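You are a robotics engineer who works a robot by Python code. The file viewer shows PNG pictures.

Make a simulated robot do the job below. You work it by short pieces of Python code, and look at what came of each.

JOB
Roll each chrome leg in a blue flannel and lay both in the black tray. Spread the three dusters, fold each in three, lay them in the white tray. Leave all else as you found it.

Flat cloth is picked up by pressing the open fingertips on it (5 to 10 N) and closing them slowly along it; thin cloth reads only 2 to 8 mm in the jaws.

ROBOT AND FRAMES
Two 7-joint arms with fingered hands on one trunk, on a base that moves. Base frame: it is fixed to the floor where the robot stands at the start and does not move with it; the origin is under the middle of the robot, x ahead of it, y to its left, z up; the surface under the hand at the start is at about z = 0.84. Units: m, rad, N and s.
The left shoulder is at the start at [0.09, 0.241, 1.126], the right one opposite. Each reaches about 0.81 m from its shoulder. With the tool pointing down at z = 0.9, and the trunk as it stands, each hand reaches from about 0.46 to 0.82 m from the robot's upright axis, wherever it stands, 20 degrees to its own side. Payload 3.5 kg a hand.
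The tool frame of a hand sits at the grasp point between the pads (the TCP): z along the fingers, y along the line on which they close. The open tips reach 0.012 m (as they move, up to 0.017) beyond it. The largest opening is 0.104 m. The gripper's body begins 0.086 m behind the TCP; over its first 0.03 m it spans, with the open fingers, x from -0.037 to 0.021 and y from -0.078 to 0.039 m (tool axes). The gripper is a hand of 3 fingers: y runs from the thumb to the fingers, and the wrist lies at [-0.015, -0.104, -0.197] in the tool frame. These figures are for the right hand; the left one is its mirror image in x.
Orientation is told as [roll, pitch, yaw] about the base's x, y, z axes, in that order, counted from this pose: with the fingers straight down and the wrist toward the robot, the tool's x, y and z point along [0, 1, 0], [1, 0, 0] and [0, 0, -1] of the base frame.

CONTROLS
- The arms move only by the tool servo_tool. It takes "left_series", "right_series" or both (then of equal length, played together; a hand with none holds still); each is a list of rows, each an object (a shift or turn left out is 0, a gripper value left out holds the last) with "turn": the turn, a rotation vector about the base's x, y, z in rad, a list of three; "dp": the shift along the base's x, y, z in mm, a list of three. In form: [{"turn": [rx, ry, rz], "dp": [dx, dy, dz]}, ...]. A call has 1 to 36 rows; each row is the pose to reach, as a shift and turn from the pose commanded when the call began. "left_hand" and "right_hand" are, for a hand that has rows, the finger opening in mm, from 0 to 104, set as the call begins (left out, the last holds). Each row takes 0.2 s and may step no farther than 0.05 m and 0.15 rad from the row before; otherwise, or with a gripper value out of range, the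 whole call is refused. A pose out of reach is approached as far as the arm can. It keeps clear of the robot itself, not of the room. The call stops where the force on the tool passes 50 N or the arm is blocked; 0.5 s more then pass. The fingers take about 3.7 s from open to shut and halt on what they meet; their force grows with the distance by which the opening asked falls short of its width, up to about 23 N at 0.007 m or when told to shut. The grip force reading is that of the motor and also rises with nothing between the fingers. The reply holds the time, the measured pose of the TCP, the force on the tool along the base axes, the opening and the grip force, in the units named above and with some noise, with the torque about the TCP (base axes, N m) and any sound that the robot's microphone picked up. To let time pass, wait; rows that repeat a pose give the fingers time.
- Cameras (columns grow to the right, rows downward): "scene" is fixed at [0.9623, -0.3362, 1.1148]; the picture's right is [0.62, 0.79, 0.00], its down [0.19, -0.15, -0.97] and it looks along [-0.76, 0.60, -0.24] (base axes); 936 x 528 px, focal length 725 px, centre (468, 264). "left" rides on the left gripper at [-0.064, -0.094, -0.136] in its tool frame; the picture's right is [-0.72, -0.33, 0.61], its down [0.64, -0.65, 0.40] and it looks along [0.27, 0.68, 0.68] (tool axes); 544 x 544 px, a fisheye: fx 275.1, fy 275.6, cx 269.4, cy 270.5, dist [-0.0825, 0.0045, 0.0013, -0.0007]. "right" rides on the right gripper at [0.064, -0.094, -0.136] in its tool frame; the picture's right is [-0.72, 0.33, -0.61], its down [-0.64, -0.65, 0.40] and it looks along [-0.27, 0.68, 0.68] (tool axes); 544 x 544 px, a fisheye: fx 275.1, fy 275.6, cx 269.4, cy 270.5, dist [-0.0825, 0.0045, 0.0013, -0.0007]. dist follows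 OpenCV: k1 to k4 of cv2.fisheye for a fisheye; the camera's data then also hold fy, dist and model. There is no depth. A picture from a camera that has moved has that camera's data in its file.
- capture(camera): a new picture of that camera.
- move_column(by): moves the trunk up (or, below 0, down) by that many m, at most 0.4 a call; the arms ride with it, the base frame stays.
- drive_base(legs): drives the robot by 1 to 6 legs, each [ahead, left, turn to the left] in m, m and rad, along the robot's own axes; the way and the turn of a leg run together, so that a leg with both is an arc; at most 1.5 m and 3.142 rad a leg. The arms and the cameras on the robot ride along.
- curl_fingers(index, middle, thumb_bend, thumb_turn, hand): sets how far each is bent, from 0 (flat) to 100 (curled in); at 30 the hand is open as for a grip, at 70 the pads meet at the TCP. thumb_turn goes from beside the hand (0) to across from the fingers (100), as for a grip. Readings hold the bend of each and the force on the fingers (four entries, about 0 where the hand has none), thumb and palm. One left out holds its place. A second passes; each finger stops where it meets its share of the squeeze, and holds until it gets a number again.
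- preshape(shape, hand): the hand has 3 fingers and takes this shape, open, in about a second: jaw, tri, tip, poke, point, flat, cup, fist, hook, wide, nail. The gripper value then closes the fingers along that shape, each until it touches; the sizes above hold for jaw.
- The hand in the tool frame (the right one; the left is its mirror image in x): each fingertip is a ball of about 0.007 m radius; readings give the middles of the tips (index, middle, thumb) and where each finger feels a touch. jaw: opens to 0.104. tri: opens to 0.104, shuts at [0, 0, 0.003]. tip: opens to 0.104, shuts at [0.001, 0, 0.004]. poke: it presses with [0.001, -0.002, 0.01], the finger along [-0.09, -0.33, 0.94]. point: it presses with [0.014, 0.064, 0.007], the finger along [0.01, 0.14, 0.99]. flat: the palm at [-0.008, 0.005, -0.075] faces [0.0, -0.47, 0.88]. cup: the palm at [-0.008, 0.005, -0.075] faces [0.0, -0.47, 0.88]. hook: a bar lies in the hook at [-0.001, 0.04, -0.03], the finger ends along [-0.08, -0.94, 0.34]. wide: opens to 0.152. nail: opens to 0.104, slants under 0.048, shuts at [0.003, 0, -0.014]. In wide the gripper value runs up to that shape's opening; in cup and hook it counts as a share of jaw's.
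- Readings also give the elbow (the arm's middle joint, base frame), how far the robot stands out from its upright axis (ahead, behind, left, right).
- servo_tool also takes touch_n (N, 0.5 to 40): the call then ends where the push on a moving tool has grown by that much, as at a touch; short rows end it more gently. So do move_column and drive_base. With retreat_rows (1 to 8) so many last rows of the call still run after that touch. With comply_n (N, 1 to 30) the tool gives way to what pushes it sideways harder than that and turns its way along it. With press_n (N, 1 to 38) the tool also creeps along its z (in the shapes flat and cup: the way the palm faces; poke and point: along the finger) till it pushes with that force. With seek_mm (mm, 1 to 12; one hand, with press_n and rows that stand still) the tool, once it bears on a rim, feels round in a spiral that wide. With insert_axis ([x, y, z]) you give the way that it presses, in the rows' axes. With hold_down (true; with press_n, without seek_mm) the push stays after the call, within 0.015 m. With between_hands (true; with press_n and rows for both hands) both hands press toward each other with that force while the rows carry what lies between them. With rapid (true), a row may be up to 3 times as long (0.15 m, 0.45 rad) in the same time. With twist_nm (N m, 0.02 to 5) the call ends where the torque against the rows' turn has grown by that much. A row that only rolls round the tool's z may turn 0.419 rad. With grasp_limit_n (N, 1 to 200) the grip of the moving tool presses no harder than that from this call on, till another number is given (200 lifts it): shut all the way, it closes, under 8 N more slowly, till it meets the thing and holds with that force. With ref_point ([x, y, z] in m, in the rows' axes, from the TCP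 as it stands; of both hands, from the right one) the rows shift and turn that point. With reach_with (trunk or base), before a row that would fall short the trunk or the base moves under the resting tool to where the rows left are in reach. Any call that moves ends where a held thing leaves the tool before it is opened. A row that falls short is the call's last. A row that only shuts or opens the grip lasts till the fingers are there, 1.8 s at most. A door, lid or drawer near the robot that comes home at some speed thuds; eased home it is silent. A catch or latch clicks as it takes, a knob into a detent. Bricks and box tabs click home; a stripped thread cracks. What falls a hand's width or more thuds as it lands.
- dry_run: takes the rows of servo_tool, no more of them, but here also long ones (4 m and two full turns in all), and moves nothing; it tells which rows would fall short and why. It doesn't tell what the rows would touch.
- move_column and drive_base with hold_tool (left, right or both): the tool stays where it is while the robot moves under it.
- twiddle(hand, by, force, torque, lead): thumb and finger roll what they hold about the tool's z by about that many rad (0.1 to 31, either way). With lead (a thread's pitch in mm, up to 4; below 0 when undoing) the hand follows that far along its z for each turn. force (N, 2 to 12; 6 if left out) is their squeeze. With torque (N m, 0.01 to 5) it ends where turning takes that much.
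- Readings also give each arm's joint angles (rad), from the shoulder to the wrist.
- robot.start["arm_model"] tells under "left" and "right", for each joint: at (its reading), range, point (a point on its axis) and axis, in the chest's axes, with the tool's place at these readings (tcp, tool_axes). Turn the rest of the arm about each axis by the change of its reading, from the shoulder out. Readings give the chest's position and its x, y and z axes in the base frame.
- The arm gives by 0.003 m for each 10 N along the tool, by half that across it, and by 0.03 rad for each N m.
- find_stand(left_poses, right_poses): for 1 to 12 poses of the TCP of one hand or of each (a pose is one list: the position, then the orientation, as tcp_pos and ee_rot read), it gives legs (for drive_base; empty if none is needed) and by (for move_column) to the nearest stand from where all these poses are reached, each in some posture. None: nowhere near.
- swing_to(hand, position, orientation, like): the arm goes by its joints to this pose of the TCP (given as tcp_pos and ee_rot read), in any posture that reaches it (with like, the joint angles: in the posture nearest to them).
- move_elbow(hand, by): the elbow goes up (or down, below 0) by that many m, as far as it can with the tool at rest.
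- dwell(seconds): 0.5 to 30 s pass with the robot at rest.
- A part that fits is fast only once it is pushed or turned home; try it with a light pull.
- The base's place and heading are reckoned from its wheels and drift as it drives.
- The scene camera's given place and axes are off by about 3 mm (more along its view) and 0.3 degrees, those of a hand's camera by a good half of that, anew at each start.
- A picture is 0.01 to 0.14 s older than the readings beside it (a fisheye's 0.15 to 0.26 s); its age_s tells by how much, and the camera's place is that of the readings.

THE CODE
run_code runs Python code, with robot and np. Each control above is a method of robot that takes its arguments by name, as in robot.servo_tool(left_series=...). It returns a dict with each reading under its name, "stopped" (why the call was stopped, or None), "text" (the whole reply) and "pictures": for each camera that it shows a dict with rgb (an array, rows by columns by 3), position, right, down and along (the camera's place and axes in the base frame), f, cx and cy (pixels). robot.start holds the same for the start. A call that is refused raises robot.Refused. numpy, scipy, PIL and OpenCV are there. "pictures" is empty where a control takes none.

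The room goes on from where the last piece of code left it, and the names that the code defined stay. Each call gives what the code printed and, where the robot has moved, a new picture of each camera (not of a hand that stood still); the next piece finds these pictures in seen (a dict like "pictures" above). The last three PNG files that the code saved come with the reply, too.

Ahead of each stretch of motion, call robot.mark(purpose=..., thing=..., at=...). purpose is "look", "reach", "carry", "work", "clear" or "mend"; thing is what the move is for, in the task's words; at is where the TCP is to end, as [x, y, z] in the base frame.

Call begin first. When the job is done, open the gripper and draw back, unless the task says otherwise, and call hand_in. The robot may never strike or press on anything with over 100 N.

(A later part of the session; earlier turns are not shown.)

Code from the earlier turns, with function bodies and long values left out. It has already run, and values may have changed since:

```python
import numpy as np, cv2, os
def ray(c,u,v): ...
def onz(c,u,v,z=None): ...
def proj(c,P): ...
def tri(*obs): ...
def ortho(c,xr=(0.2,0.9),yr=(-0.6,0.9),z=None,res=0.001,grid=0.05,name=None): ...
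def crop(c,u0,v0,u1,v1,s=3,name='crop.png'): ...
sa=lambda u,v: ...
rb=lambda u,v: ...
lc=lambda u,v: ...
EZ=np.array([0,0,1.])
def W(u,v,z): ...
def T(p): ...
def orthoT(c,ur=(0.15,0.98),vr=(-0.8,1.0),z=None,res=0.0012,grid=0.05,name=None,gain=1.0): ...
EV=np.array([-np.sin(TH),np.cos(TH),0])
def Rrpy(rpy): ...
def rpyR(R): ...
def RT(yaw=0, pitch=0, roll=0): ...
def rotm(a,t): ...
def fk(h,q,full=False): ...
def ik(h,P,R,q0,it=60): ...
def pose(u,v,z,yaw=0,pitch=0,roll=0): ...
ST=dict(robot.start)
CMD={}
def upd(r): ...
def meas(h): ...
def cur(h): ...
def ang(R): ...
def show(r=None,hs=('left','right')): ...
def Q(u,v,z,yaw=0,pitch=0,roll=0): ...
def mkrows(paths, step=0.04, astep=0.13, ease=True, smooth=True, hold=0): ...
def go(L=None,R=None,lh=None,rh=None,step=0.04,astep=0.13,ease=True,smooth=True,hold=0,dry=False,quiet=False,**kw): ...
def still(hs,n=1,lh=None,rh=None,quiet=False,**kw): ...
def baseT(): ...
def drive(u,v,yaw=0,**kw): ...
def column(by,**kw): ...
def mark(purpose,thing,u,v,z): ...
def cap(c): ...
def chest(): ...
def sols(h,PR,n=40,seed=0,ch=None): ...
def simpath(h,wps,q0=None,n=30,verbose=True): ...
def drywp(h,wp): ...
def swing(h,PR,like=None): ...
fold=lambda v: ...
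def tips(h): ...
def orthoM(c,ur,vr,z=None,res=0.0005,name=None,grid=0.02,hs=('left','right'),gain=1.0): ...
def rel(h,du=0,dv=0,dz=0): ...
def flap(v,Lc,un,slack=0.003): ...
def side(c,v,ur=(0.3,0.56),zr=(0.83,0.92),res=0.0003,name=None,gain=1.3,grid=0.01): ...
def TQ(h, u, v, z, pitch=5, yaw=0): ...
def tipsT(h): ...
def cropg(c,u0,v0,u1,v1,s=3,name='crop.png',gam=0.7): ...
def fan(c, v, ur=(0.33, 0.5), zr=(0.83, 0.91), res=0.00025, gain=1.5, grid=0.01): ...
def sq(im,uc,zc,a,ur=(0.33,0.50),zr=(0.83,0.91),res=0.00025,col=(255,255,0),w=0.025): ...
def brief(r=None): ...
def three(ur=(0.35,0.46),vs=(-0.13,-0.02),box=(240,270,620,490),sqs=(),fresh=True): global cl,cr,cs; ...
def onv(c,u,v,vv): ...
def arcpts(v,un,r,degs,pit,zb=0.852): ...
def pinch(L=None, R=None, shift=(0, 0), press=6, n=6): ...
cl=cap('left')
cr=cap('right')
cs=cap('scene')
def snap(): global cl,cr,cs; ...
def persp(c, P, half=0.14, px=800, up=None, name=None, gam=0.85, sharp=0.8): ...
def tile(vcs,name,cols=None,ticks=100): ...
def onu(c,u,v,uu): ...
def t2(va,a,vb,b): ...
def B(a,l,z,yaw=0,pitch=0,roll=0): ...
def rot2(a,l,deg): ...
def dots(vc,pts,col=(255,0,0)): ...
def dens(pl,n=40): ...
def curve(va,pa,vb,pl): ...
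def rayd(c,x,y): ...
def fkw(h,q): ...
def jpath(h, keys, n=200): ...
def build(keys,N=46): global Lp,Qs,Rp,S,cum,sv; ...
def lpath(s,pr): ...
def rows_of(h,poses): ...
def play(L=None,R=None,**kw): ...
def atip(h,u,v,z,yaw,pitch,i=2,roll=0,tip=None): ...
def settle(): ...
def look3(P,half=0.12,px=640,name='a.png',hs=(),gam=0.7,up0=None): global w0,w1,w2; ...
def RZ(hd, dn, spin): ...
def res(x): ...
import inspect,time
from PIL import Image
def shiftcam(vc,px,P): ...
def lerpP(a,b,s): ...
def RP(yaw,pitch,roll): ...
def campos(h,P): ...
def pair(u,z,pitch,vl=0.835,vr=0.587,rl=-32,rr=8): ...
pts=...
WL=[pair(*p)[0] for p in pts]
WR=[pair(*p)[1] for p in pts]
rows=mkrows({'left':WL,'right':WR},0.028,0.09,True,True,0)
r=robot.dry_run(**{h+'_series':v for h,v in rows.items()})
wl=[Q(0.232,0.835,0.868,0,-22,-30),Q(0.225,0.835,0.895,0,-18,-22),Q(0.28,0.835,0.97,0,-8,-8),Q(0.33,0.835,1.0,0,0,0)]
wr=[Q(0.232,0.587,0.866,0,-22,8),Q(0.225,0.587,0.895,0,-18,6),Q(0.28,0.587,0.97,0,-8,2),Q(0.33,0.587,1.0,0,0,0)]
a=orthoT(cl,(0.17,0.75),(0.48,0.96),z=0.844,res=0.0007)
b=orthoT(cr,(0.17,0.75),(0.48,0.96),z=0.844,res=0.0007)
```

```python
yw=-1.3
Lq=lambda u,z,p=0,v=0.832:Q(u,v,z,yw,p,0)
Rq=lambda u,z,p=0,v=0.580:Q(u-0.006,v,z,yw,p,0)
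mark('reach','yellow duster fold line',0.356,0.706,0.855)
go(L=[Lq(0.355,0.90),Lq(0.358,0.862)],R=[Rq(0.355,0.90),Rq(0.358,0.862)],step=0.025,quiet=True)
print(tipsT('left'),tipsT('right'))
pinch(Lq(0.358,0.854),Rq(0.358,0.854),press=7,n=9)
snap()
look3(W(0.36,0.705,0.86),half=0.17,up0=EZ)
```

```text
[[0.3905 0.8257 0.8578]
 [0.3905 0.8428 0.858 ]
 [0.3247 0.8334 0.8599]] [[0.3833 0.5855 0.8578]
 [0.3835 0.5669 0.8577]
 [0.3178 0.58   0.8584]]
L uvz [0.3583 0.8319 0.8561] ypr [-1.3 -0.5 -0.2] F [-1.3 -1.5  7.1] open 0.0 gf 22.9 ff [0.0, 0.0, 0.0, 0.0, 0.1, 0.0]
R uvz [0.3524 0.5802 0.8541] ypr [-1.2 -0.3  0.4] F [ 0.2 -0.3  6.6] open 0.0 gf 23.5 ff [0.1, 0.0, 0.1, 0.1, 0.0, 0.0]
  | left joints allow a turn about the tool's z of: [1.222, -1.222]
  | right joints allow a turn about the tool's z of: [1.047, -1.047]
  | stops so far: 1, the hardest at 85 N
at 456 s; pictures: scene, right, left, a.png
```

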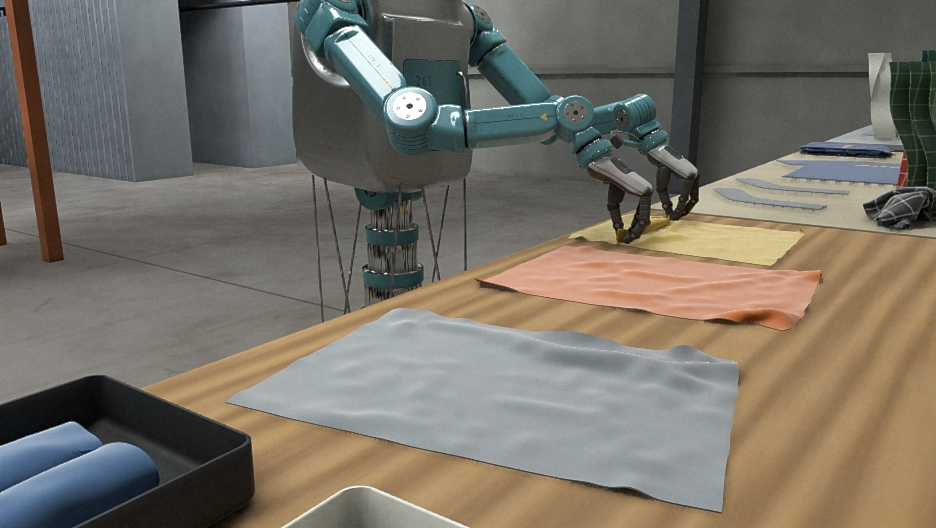

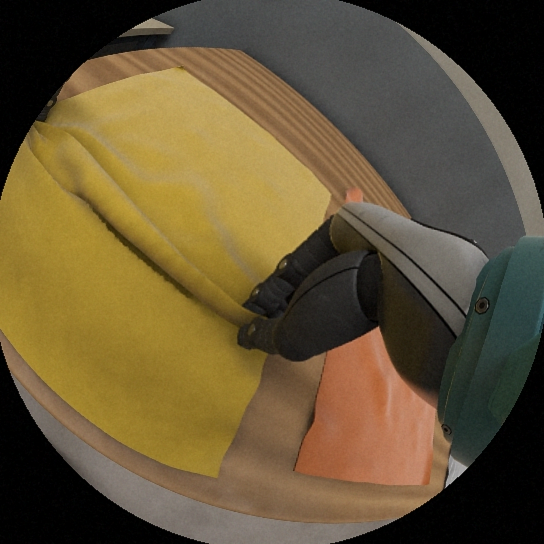

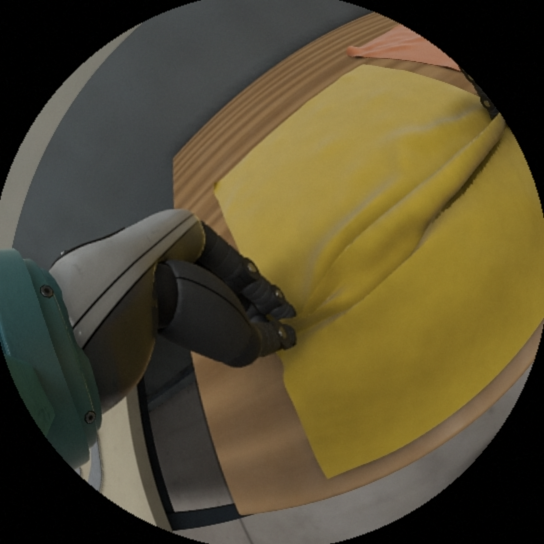

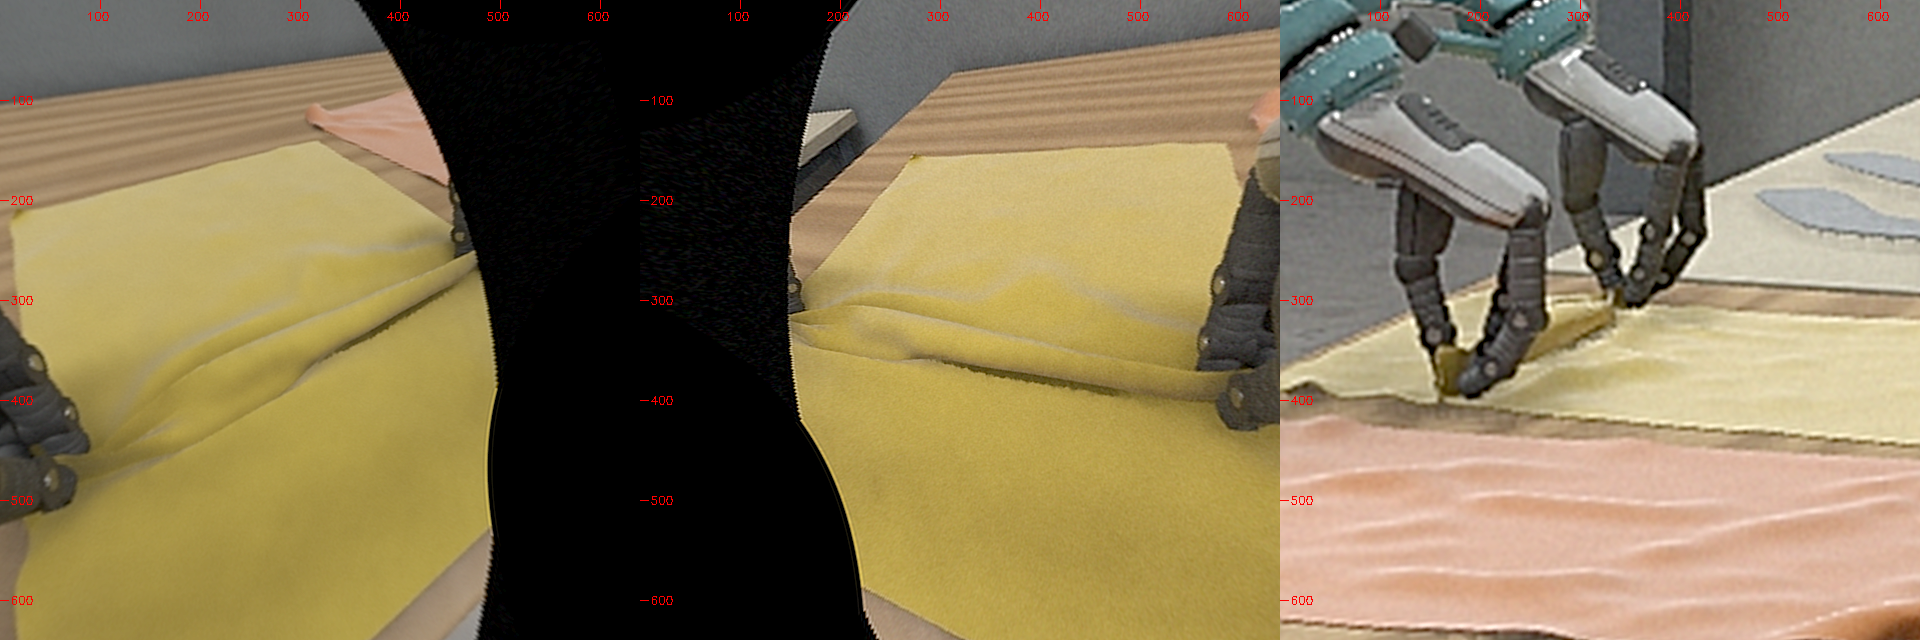

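```python
mark('work','fold yellow duster in three: lift at the crease',0.35,0.706,0.93)
go(L=[Lq(0.356,0.93,0,0.834)],R=[Rq(0.356,0.93,0,0.579)],step=0.018)
settle()
w0=persp(cl,meas('left')[0],half=0.06,px=640,up=EZ,gam=0.7);w1=persp(cr,meas('right')[0],half=0.06,px=640,up=EZ,gam=0.7);w2=persp(cs,W(0.34,0.7,0.90),half=0.12,px=640,gam=0.7)
tile([w0,w1,w2],'a.png')
```

```text
L uvz [0.3546 0.8354 0.9246] ypr [-1.2  0.5  0. ] F [-0.1 -1.6 -0.2] open 0.0 gf 23.3 ff [0.1, 0.0, 0.0, 0.1, 0.0, 0.0]
R uvz [0.349  0.5792 0.9238] ypr [-1.3  0.1 -0.4] F [ 0.3  0.9 -1. ] open 0.0 gf 23.3 ff [0.1, 0.0, 0.0, 0.0, 0.0, 0.0]
  | left joints allow a turn about the tool's z of: [1.396, -1.396]
  | right joints allow a turn about the tool's z of: [1.222, -1.396]
  | stops so far: 1, the hardest at 85 N
settle 1 3.1
at 459 s; pictures: scene, right, left, a.png
```

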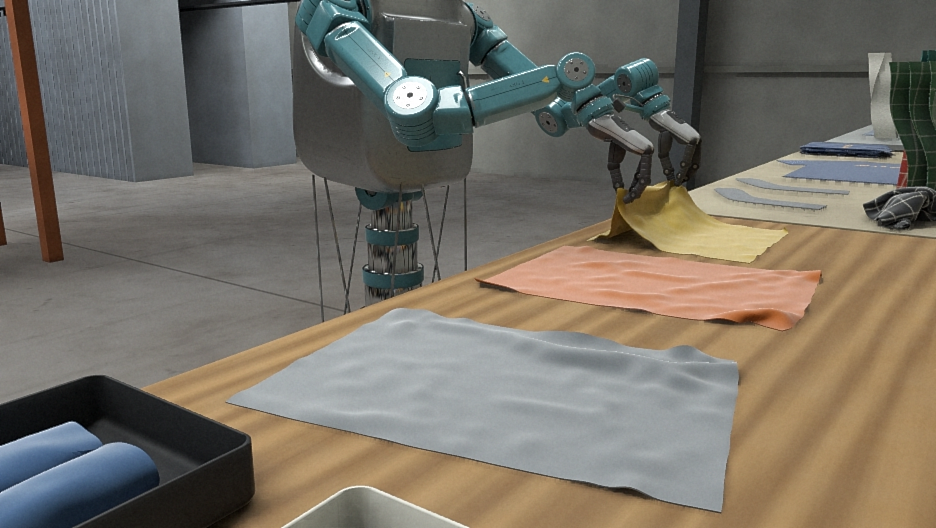

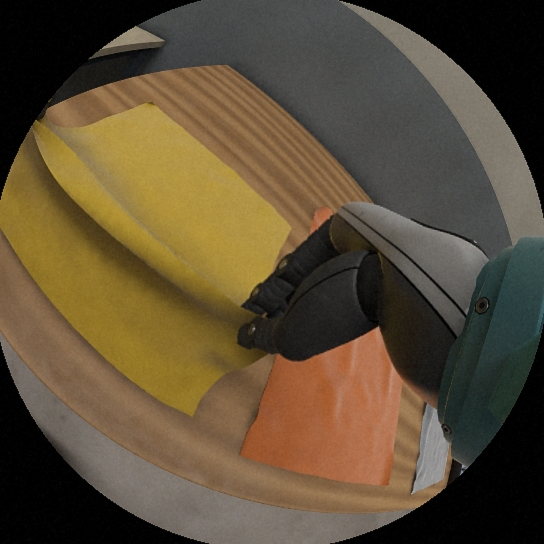

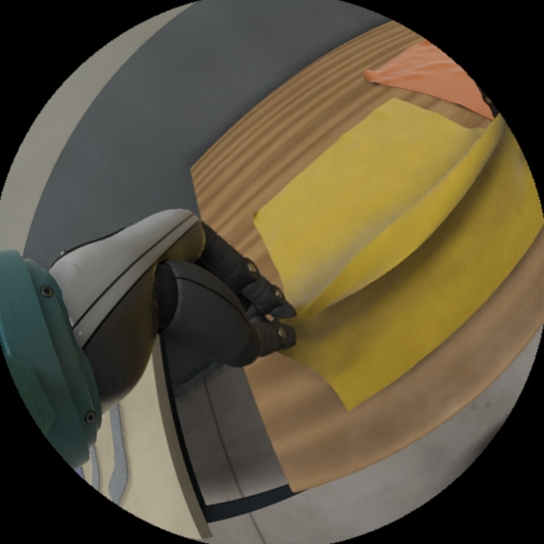

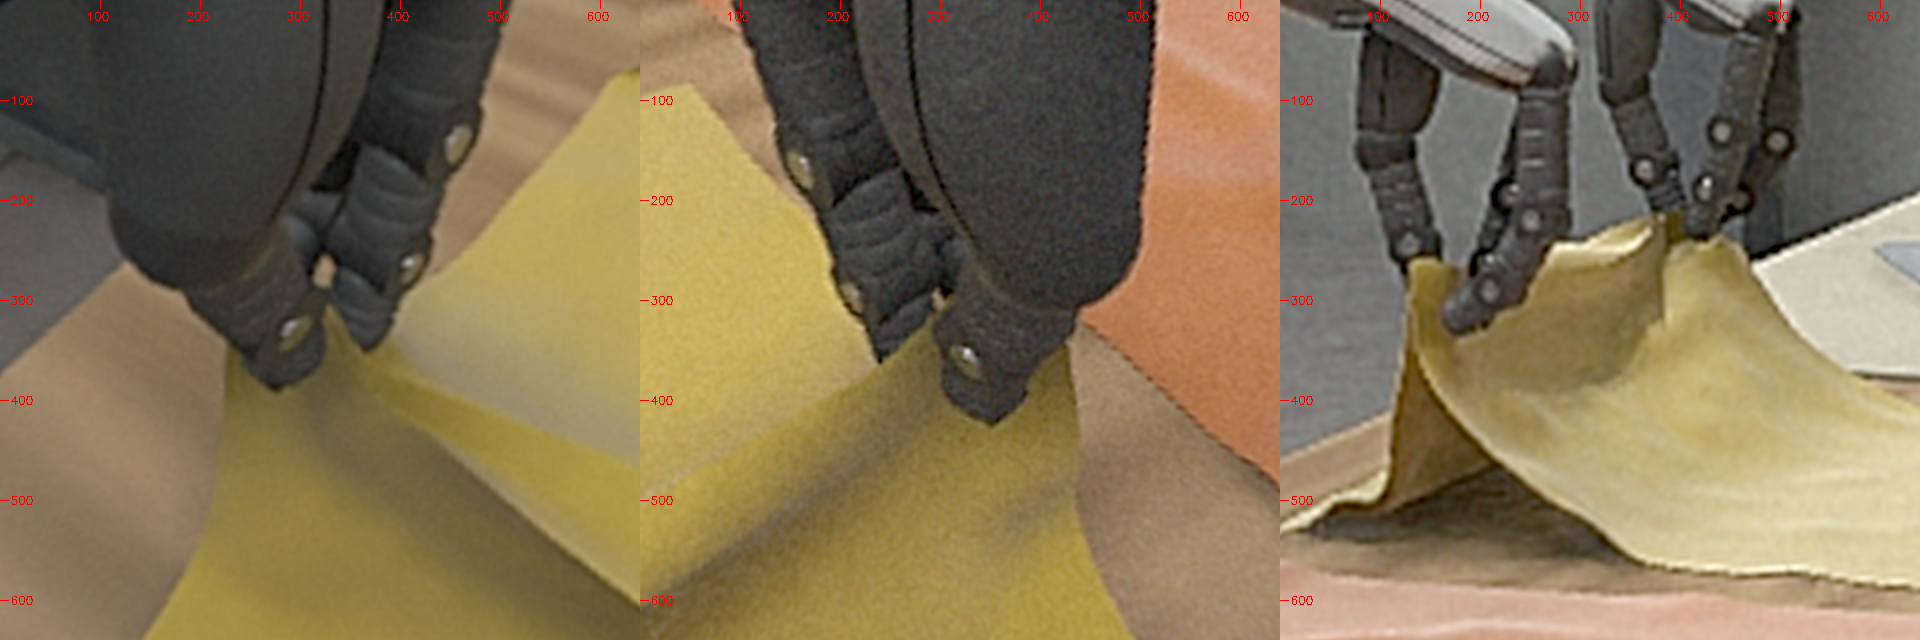

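```python
CMD.clear()
mark('work','fold yellow duster in three: lift at the crease',0.22,0.706,1.125)
pts=[(0.34,1.0,0),(0.30,1.09,0),(0.25,1.128,0),(0.215,1.125,0)]
WL=[Lq(*p,0.835) for p in pts];WR=[Rq(*p,0.578) for p in pts]
rows=mkrows({'left':WL,'right':WR},0.02,0.09,True,True,0)
r=robot.dry_run(**{h+'_series':v for h,v in rows.items()});print(r['text'].split('\n')[0])
if r['text'].startswith('every'):
    go(L=WL,R=WR,step=0.02)
    settle()
    look3(W(0.215,0.705,0.98),half=0.19,up0=EZ)
```

```text
every row is in reach
L uvz [0.2155 0.8352 1.1251] ypr [-1.6 -0.2  0.2] F [ 0.7 -1.2  0.4] open 0.0 gf 22.7 ff [0.1, 0.0, 0.0, 0.1, 0.0, 0.1]
R uvz [0.2093 0.5781 1.125 ] ypr [-1.3  0.2 -0. ] F [ 0.7  0.9 -0.5] open 0.0 gf 22.9 ff [0.0, 0.1, 0.0, 0.0, 0.0, 0.0]
  | left joints allow a turn about the tool's z of: [3.665, -2.443]
  | right joints allow a turn about the tool's z of: [2.269, -3.665]
  | stops so far: 1, the hardest at 85 N
settle 3 3.2
at 464 s; pictures: scene, right, left, a.png
```

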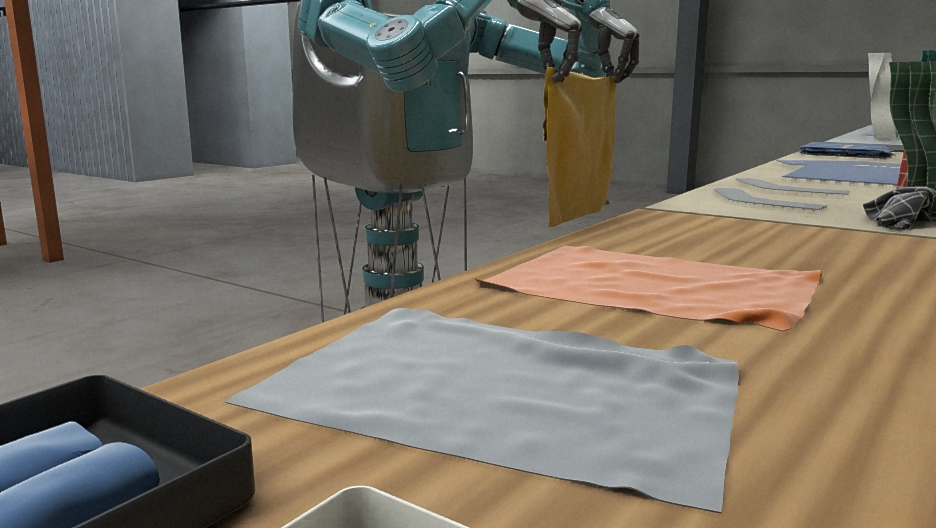

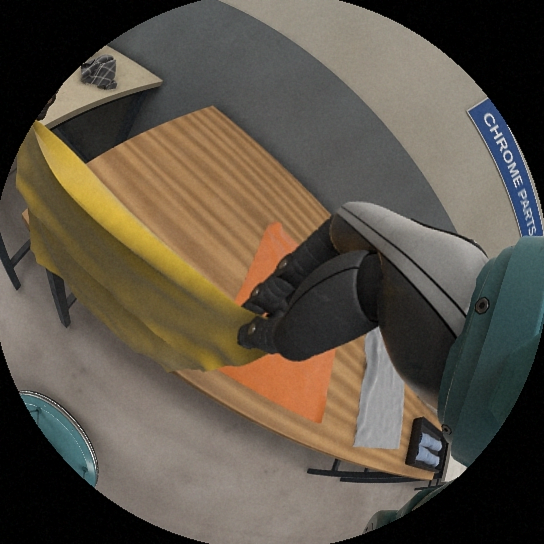

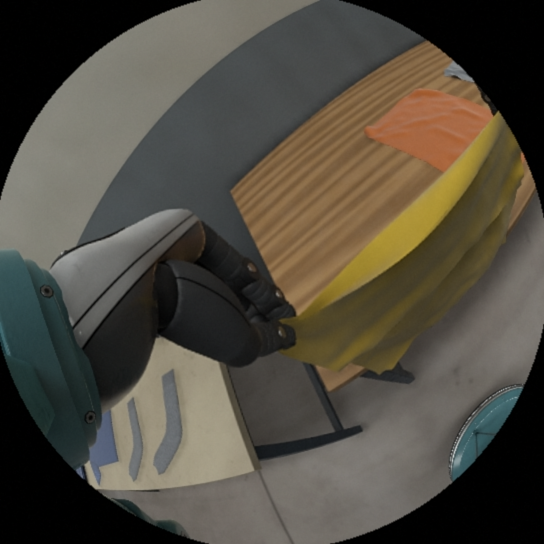

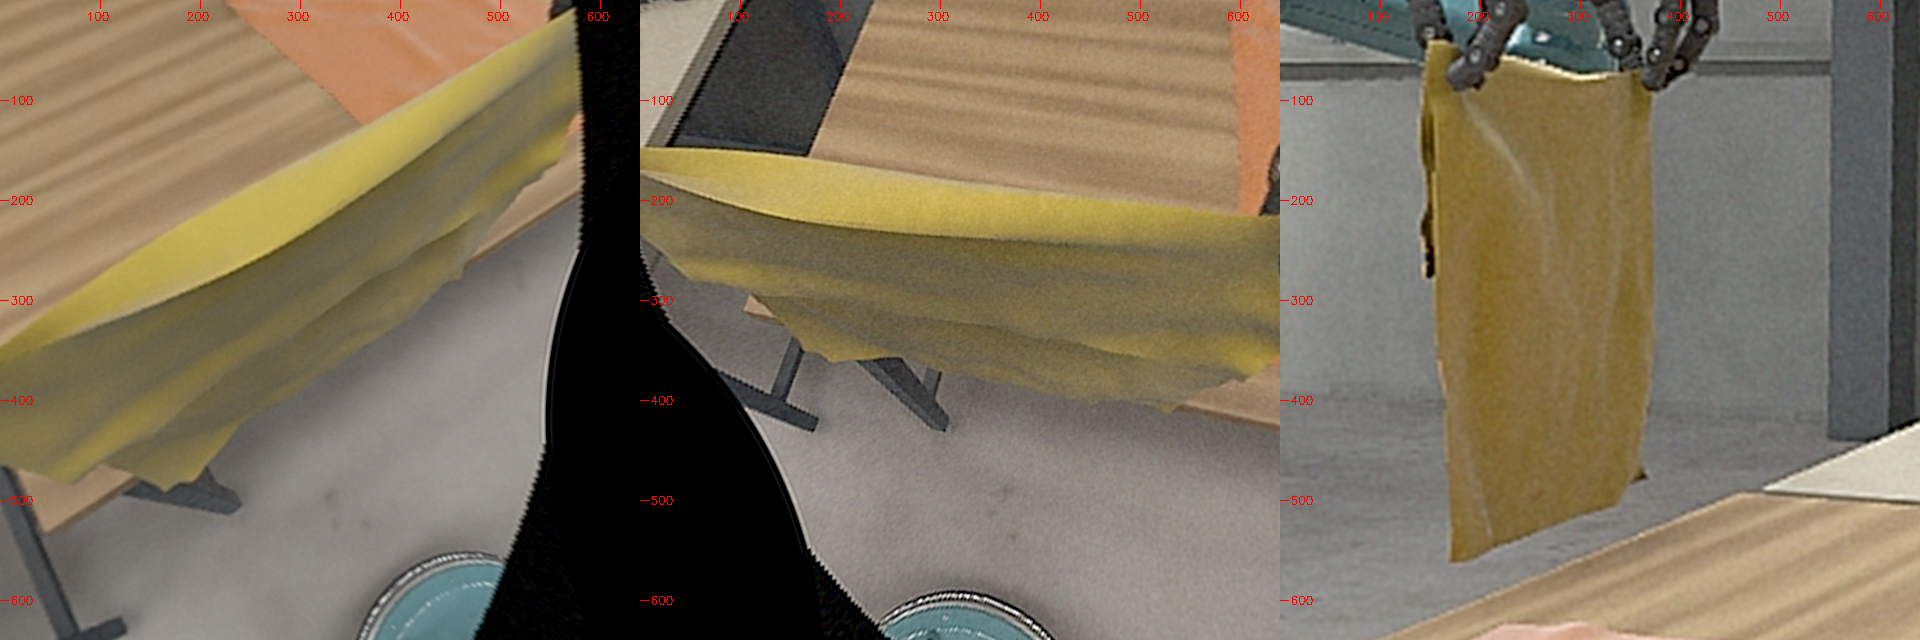

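```python
def onv(vc,px,v):
    o=np.array(vc['position']);d=rayd(vc,*px);t=(v-o@EV)/(d@EV);return T(o+t*d)
for n,px,v in [('R apex',(155,41),0.56),('R short',(147,277),0.56),('R long',(171,562),0.56),('R tip',(181,77),0.568),('L apex',(350,71),0.85),('L long',(365,478),0.85),('L long2',(340,502),0.81),('Ltip',(373,80),0.829)]:
    print(n,onv(w2,px,v))
print(tipsT('left'),tipsT('right'))
a=orthoT(cl,(0.12,0.4),(0.3,0.96),z=0.843,res=0.0007);b=orthoT(cr,(0.12,0.4),(0.3,0.96),z=0.843,res=0.0007)
Image.fromarray(np.vstack([a,b])).save('a.png')
```

```text
R apex [0.1842 0.56   1.1422]
R short [0.1783 0.56   1.0144]
R long [0.1922 0.56   0.858 ]
R tip [0.1957 0.568  1.1229]
L apex [0.1692 0.85   1.1284]
L long [0.1804 0.85   0.8619]
L long2 [0.1805 0.81   0.8521]
Ltip [0.1947 0.829  1.1224]
[[0.2198 0.8274 1.1199]
 [0.2175 0.8461 1.1206]
 [0.2066 0.8363 1.1225]] [[0.2112 0.5843 1.1212]
 [0.2115 0.5658 1.1206]
 [0.1984 0.5767 1.1214]]
at 464 s; pictures: a.png
```

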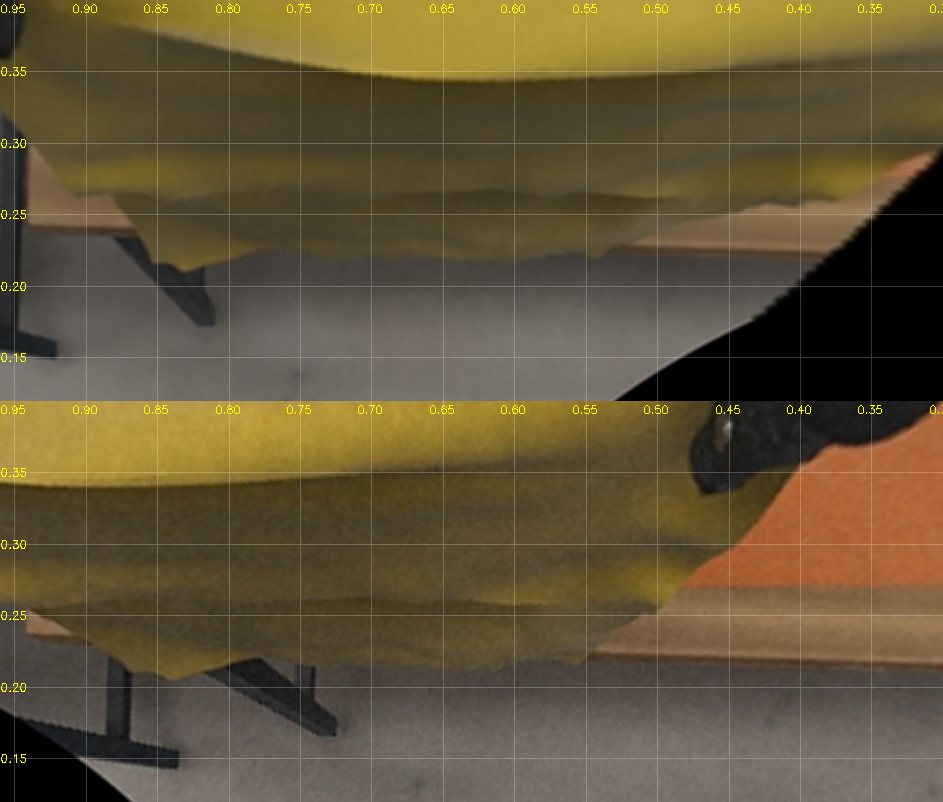

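```python
def sim2d(paths,mus,cs_,mucc=0.5,Ll=0.269,Ls=0.112,h=0.008,speed=0.13,edge=True,nshots=10,th=0.003):
    # paths: list of (x,z,pitch) polylines, one per case; two strands hang from the hand
    nl=int(round(Ll/h))+1;ns=int(round(Ls/h))+1;N=nl+ns;Bn=len(paths)
    P=[np.array(p,float) for p in paths];S=[np.r_[0,np.cumsum(np.hypot(*np.diff(p[:,:2],axis=0).T))] for p in P]
    Tt=max(s[-1] for s in S)/speed+0.6;dt=3e-4;n=int(Tt/dt)
    ts=np.arange(n)*dt*speed
    H=np.stack([np.stack([np.interp(ts,s,p[:,k]) for k in range(3)],1) for s,p in zip(S,P)],1)
    X=np.zeros((Bn,N,2));X[:,:nl,0]=H[0,:,0:1]+th/2;X[:,nl:,0]=H[0,:,0:1]-th/2
    X[:,:nl,1]=H[0,:,1:2]-np.arange(nl)*h;X[:,nl:,1]=H[0,:,1:2]-np.arange(ns)*h
    Vv=np.zeros_like(X);seg=np.r_[np.arange(nl-1),nl+np.arange(ns-1)];mid=np.r_[np.arange(1,nl-1),nl+np.arange(1,ns-1)]
    mu=np.array(mus)[:,None];Bk=9.81*np.array(cs_)[:,None,None]**3/h**4;EA=250/h**2;kc=4e4
    I=np.arange(N)[:,None];ok=~((np.abs(I-seg[None]-0.5)<2)&((I<nl)==(seg[None]<nl)));shots=[];bi=None
    for t in range(n):
        F=np.zeros_like(X);F[...,1]-=9.81;F-=3.0*Vv
        d=X[:,seg+1]-X[:,seg];l=np.linalg.norm(d,axis=2,keepdims=True);e=d/l
        f=e*(EA*(l-h)+600*((Vv[:,seg+1]-Vv[:,seg])*e).sum(2,keepdims=True));F[:,seg]+=f;F[:,seg+1]-=f
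        k=(X[:,mid-1]-2*X[:,mid]+X[:,mid+1]);k=Bk*(k*(1+0.25*(k*k).sum(2,keepdims=True)/h**2)+0.01*(Vv[:,mid-1]-2*Vv[:,mid]+Vv[:,mid+1]));F[:,mid-1]-=k;F[:,mid]+=2*k;F[:,mid+1]-=k
        if t%25==0:
            D=np.linalg.norm(X[:,:,None]-(X[:,None,seg]+d[:,None]/2),axis=3);bi,pi_,si=np.nonzero((D<h*0.6+th+0.002)&ok)
        a=X[bi,seg[si]];dd=d[bi,si];s=np.clip(((X[bi,pi_]-a)*dd).sum(1)/(dd*dd).sum(1),0,1)[:,None];r=X[bi,pi_]-a-s*dd;rl=np.linalg.norm(r,axis=1,keepdims=True)+1e-9;nn=r/rl
        fn=np.maximum(th-rl,0)*kc*3;vr=Vv[bi,pi_]-(1-s)*Vv[bi,seg[si]]-s*Vv[bi,seg[si]+1];vt=vr-(vr*nn).sum(1,keepdims=True)*nn;vl=np.linalg.norm(vt,axis=1,keepdims=True)+1e-9
        f=fn*nn-vt/vl*np.minimum(mucc*fn,vl*0.15/dt)
        np.add.at(F,(bi,pi_),f);np.add.at(F,(bi,seg[si]),-(1-s)*f);np.add.at(F,(bi,seg[si]+1),-s*f)
        R_=0.005;q=X-np.array([R_,-R_]);q=np.stack([np.minimum(q[...,0],0) if edge else 0*q[...,0],np.maximum(q[...,1],0)],-1);ql=np.linalg.norm(q,axis=2)+1e-9;nn=q/ql[...,None]
        fn=np.maximum(R_+th/2-ql,0)*kc*5;fn=np.maximum(fn-200*(Vv*nn).sum(2)*(fn>0),0);F+=fn[...,None]*nn
        Vv+=dt*F;vt=Vv-(Vv*nn).sum(2,keepdims=True)*nn;vl=np.linalg.norm(vt,axis=2)+1e-9;Vv-=vt*np.minimum(1,mu*fn*dt/vl)[...,None]
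        X+=dt*Vv
        pt=np.radians(H[t,:,2]);dz=np.stack([-np.sin(pt),-np.cos(pt)],1);dy=np.stack([np.cos(pt),-np.sin(pt)],1)
        for i0,sg in((0,1),(nl,-1)):
            for j in(0,1):X[:,i0+j]=H[t,:,:2]+sg*dy*th/2+j*h*dz;Vv[:,i0+j]=0
        if t%(n//nshots)==0 or t==n-1:shots.append(X.copy())
    return shots,nl
def draw2d(shots,nl,name='a.png',cols=3):
    ims=[]
    for b in range(shots[0].shape[0]):
        im=np.full((560,620,3),255,np.uint8);f=lambda P:np.stack([(P[:,0]+0.1)*1600,(0.29-P[:,1])*1600],1).astype(np.int32)
        cv2.polylines(im,[f(np.array([[0,-0.06],[0,0],[0.3,0]]))],False,(150,90,0),2)
        for x in np.arange(-0.05,0.3,0.05):cv2.putText(im,'%.2f'%x,(int((x+0.1)*1600)-14,550),0,0.4,(0,0,0),1);cv2.line(im,(int((x+0.1)*1600),525),(int((x+0.1)*1600),535),(0,0,0),1)
        for i,X in enumerate(shots):
            last=i==len(shots)-1
            cv2.polylines(im,[f(X[b,:nl])],False,(0,0,200) if last else (150,150,230),2 if last else 1);cv2.polylines(im,[f(X[b,nl:])],False,(220,0,0) if last else (240,160,160),2 if last else 1)
        cv2.putText(im,str(b),(10,20),0,0.7,(0,0,0),2);ims.append(im)
        X=shots[-1][b];print(b,'bottom edge',X[nl-1].round(3),'crease',X[:nl,0].max().round(3),'flap',X[-1].round(3))
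    while len(ims)%cols:ims.append(ims[0]*0)
    Image.fromarray(np.vstack([np.hstack(ims[i:i+cols]) for i in range(0,len(ims),cols)])).save(name)
pa=[(-0.015,0.28,0),(-0.005,0.24,0),(0.045,0.222,5),(0.09,0.20,10),(0.13,0.152,10),(0.165,0.11,10),(0.10,0.115,-5),(0.05,0.075,-20),(0,0.035,-35),(-0.016,0.02,-40)]
pb=[(-0.015,0.28,0),(-0.005,0.24,0),(0.045,0.222,5),(0.09,0.20,10),(0.13,0.152,10),(0.19,0.08,10),(0.13,0.085,-5),(0.07,0.075,-20),(0,0.035,-35),(-0.016,0.02,-40)]
t0=time.time()
sh,nl=sim2d([pa]*3+[pb]*3,[0.3,0.45,0.7]*2,[0.02]*6);draw2d(sh,nl);print(time.time()-t0)
```

```text
0 bottom edge [0.023 0.009] crease 0.057 flap [-0.009 -0.013]
1 bottom edge [0.073 0.003] crease 0.078 flap [0.026 0.012]
2 bottom edge [0.122 0.002] crease 0.122 flap [0.017 0.005]
3 bottom edge [0.032 0.04 ] crease 0.065 flap [-0.025 -0.012]
4 bottom edge [0.074 0.002] crease 0.074 flap [-0.049 -0.004]
5 bottom edge [0.007 0.028] crease 0.037 flap [-0.008  0.001]
8.962712287902832
at 464 s; pictures: a.png
```

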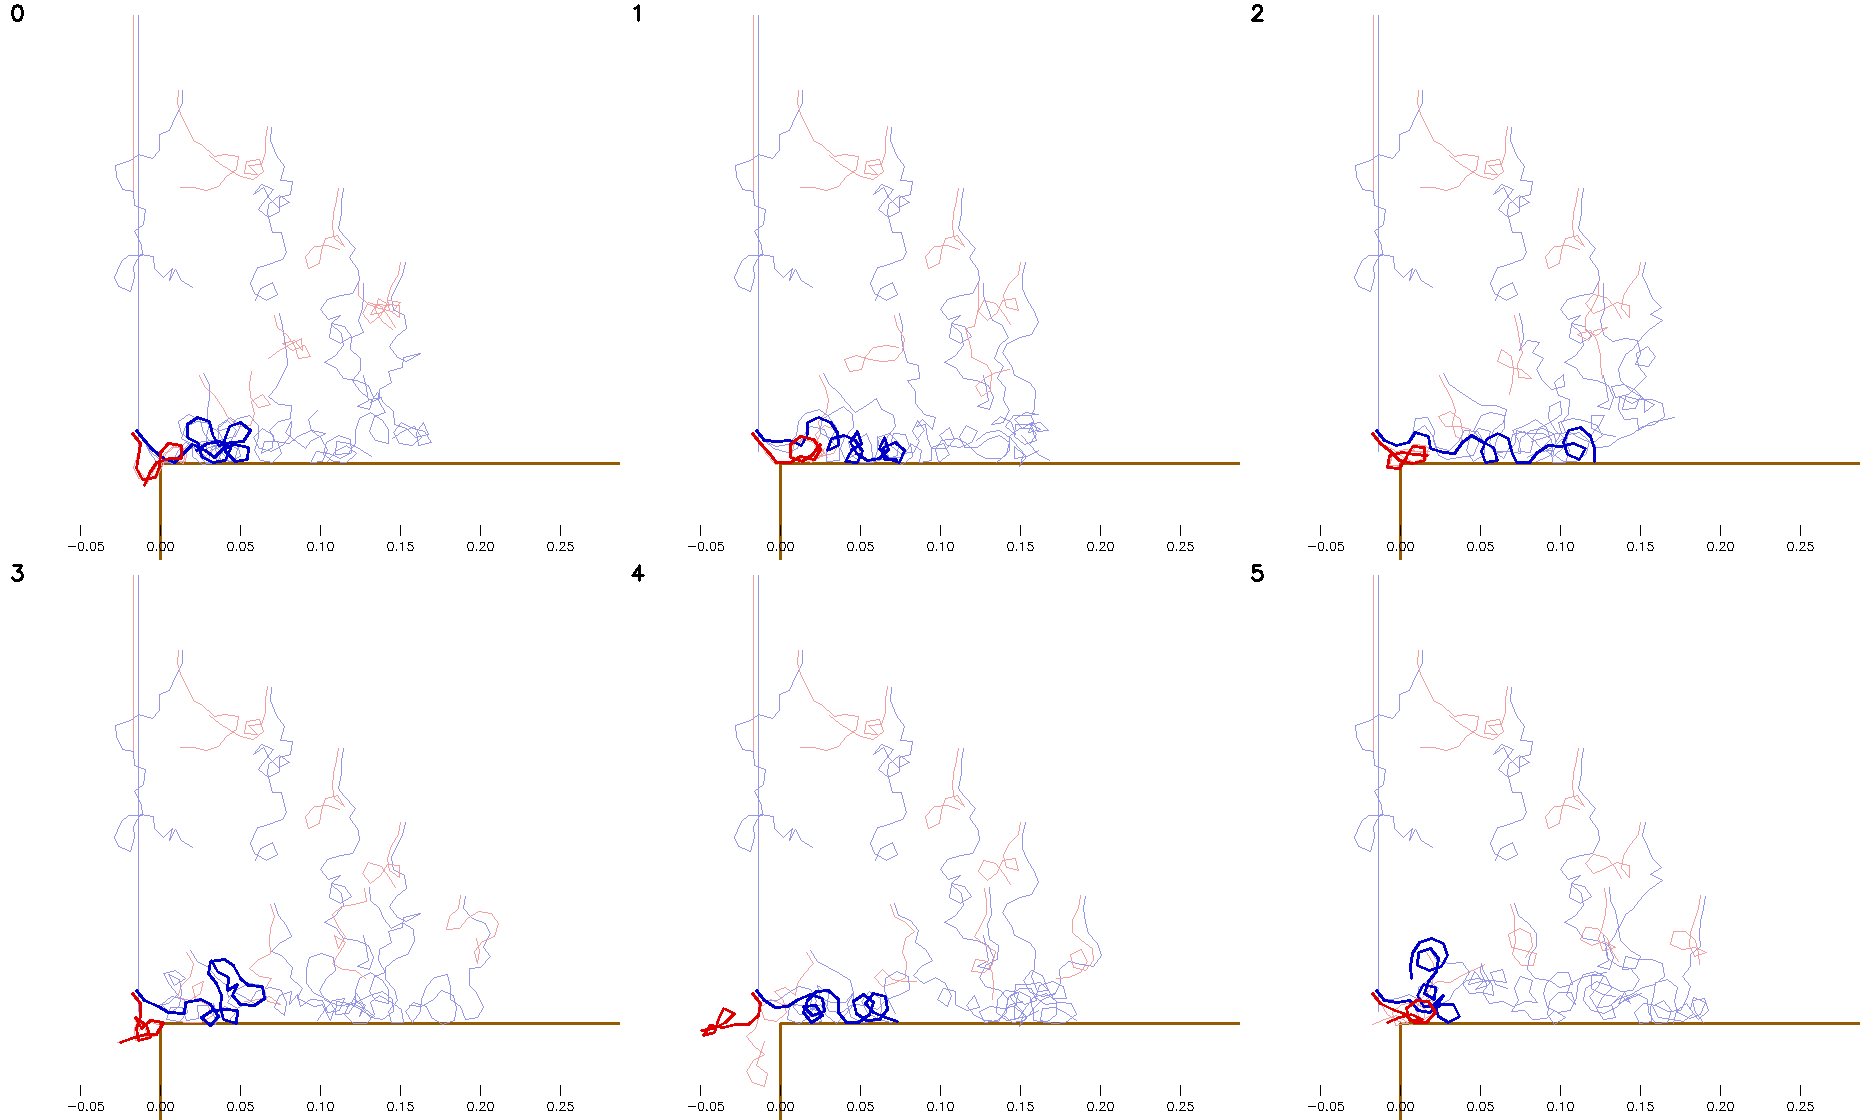

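```python
src=inspect.getsource(sim2d).replace('600*((','200*((').replace('+0.01*(Vv','+0.002*(Vv').replace('EA=250/h**2','EA=180/h**2')
exec(src)
t0=time.time()
sh,nl=sim2d([pa]*3+[pb]*3,[0.3,0.45,0.7]*2,[0.018]*6);draw2d(sh,nl);print(time.time()-t0)
```

```text
0 bottom edge [-0.009 -0.052] crease 0.096 flap [0.09  0.005]
1 bottom edge [-0.011 -0.049] crease 0.096 flap [0.09  0.005]
2 bottom edge [-0.012 -0.046] crease 0.097 flap [0.09  0.005]
3 bottom edge [-0.008 -0.053] crease 0.096 flap [0.09  0.005]
4 bottom edge [-0.011 -0.049] crease 0.096 flap [0.09  0.005]
5 bottom edge [-0.012 -0.046] crease 0.097 flap [0.09  0.005]
7.719881296157837
at 464 s; pictures: a.png
```

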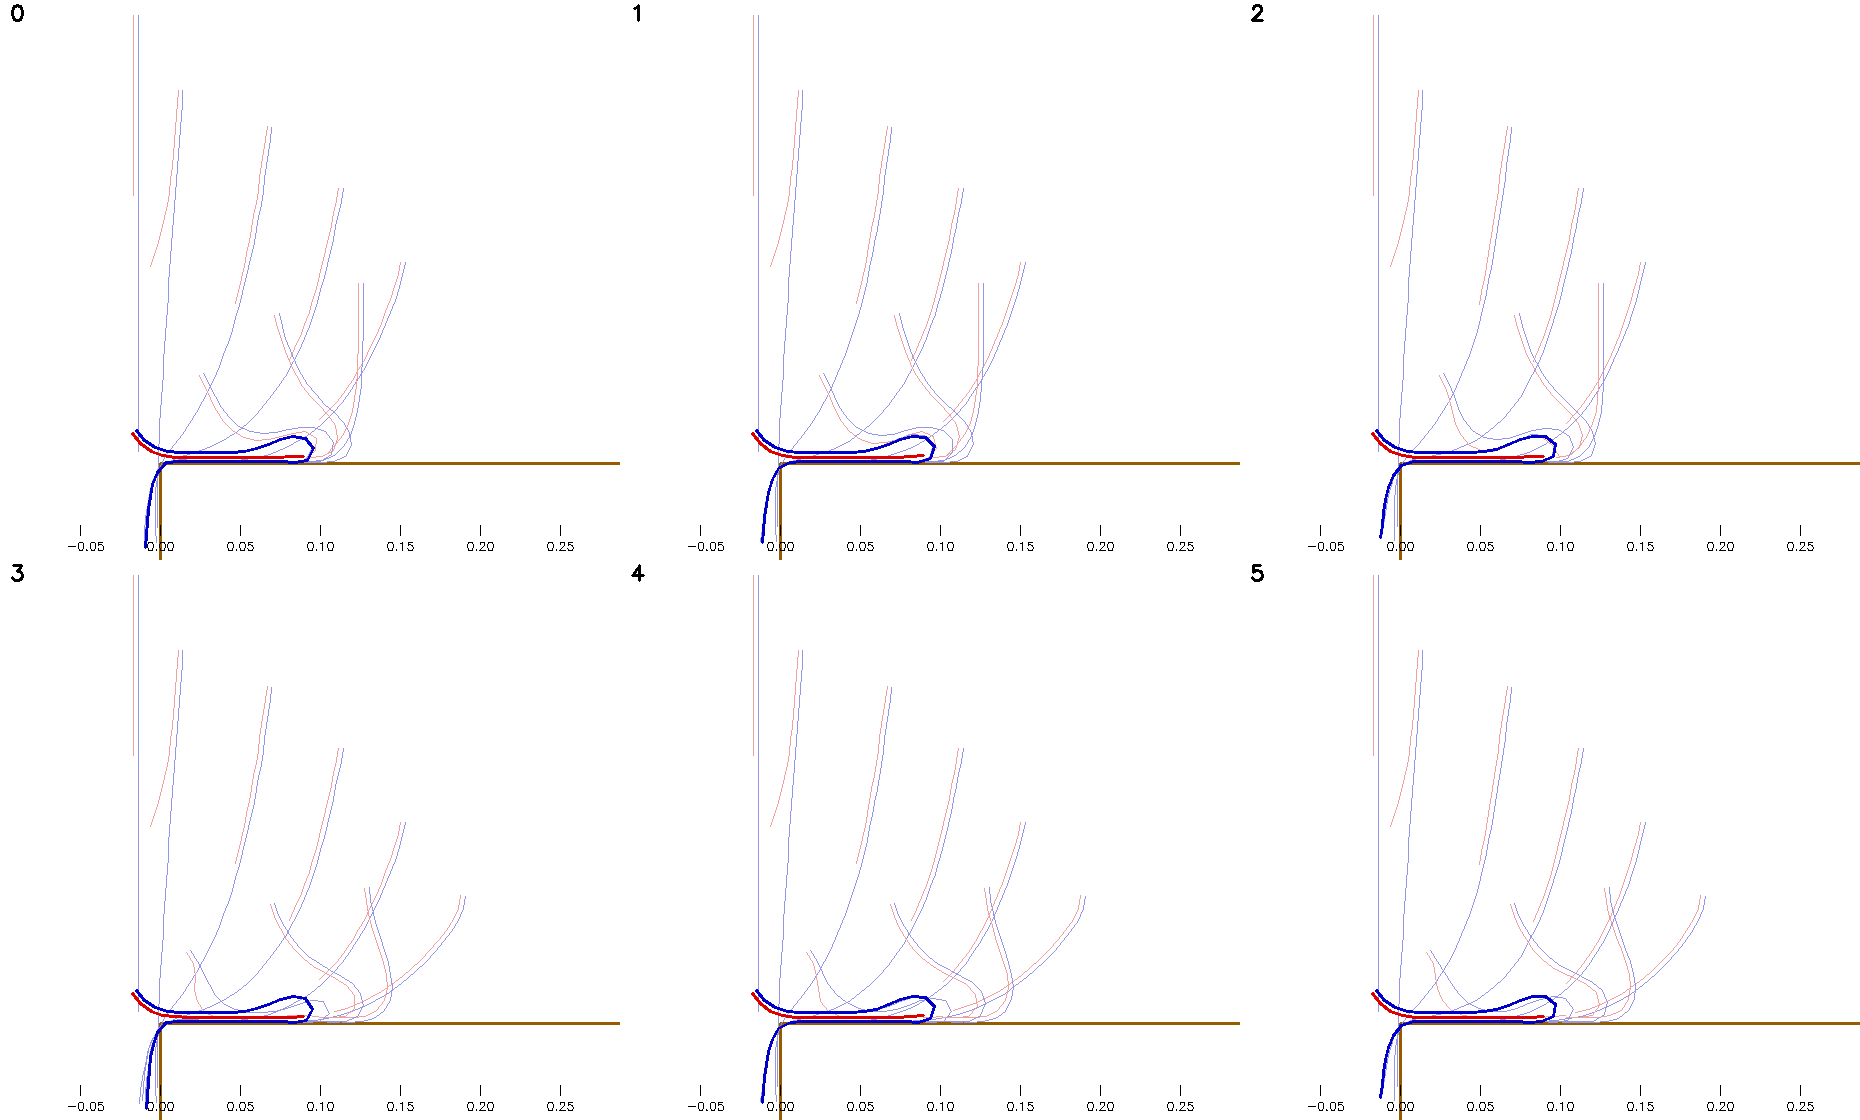

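```python
class Fr:
    # local frame of a fold: x from the table's edge, hands at vl and vr
    def __init__(s,ul,vl,ur,vr): s.l=np.array([ul,vl]);s.r=np.array([ur,vr]);d=s.l-s.r;s.n=np.array([d[1],-d[0]])/np.linalg.norm(d);s.yaw=np.degrees(np.arctan2(s.n[1],s.n[0]))
    def L(s,x,z,p=0,roll=0,yaw=0,dv=0): a=s.l+x*s.n;return Q(a[0],a[1]+dv,0.843+z,s.yaw+yaw,p,roll)
    def R(s,x,z,p=0,roll=0,yaw=0,dv=0): a=s.r+x*s.n;return Q(a[0],a[1]-dv,0.843+z,s.yaw-yaw,p,-roll)
def both(F,pts,step=0.02,astep=0.08,check=True,**kw):
    WL=[F.L(*p) for p in pts];WR=[F.R(*p) for p in pts]
    if check:
        rows=mkrows({'left':WL,'right':WR},step,astep,kw.get('ease',True),True,kw.get('hold',0))
        t=robot.dry_run(**{h+'_series':v for h,v in rows.items()})['text'].split('\n')[0]
        if not t.startswith('every'): print('NOT RUN',t);return None
    return go(L=WL,R=WR,step=step,astep=astep,**kw)
FY=Fr(0.238,0.836,0.228,0.579)
mark('work','fold yellow duster in three: lay the bottom third',0.41,0.70,0.953)
both(FY,[(-0.012,0.255,0),(0.0,0.246,0),(0.05,0.228,2),(0.10,0.203,4),(0.14,0.155,4),(0.172,0.112,3)],step=0.018)
settle()
look3(W(0.30,0.705,0.86),half=0.17,up0=EZ)
a=orthoT(cl,(0.17,0.45),(0.5,0.92),z=0.843,res=0.0005,grid=0.02);b=orthoT(cr,(0.17,0.45),(0.5,0.92),z=0.843,res=0.0005,grid=0.02)
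Image.fromarray(np.hstack([a,b])).save('b.png')
```

```text
L uvz [0.4104 0.8292 0.9546] ypr [-2.5  3.1  0.3] F [-0.2 -1.   0.5] open 0.0 gf 23.0 ff [0.0, 0.0, 0.0, 0.1, 0.1, 0.0]
R uvz [0.4    0.5728 0.9553] ypr [-2.3  3.2  0. ] F [-0.9  0.6 -0.8] open 0.0 gf 22.7 ff [0.1, 0.0, 0.0, 0.1, 0.0, 0.1]
  | left joints allow a turn about the tool's z of: [0.698, -0.873]
  | right joints allow a turn about the tool's z of: [0.698, -0.873]
  | stops so far: 1, the hardest at 85 N
settle 1 3.8
at 468 s; pictures: scene, right, left, a.png, b.png
```

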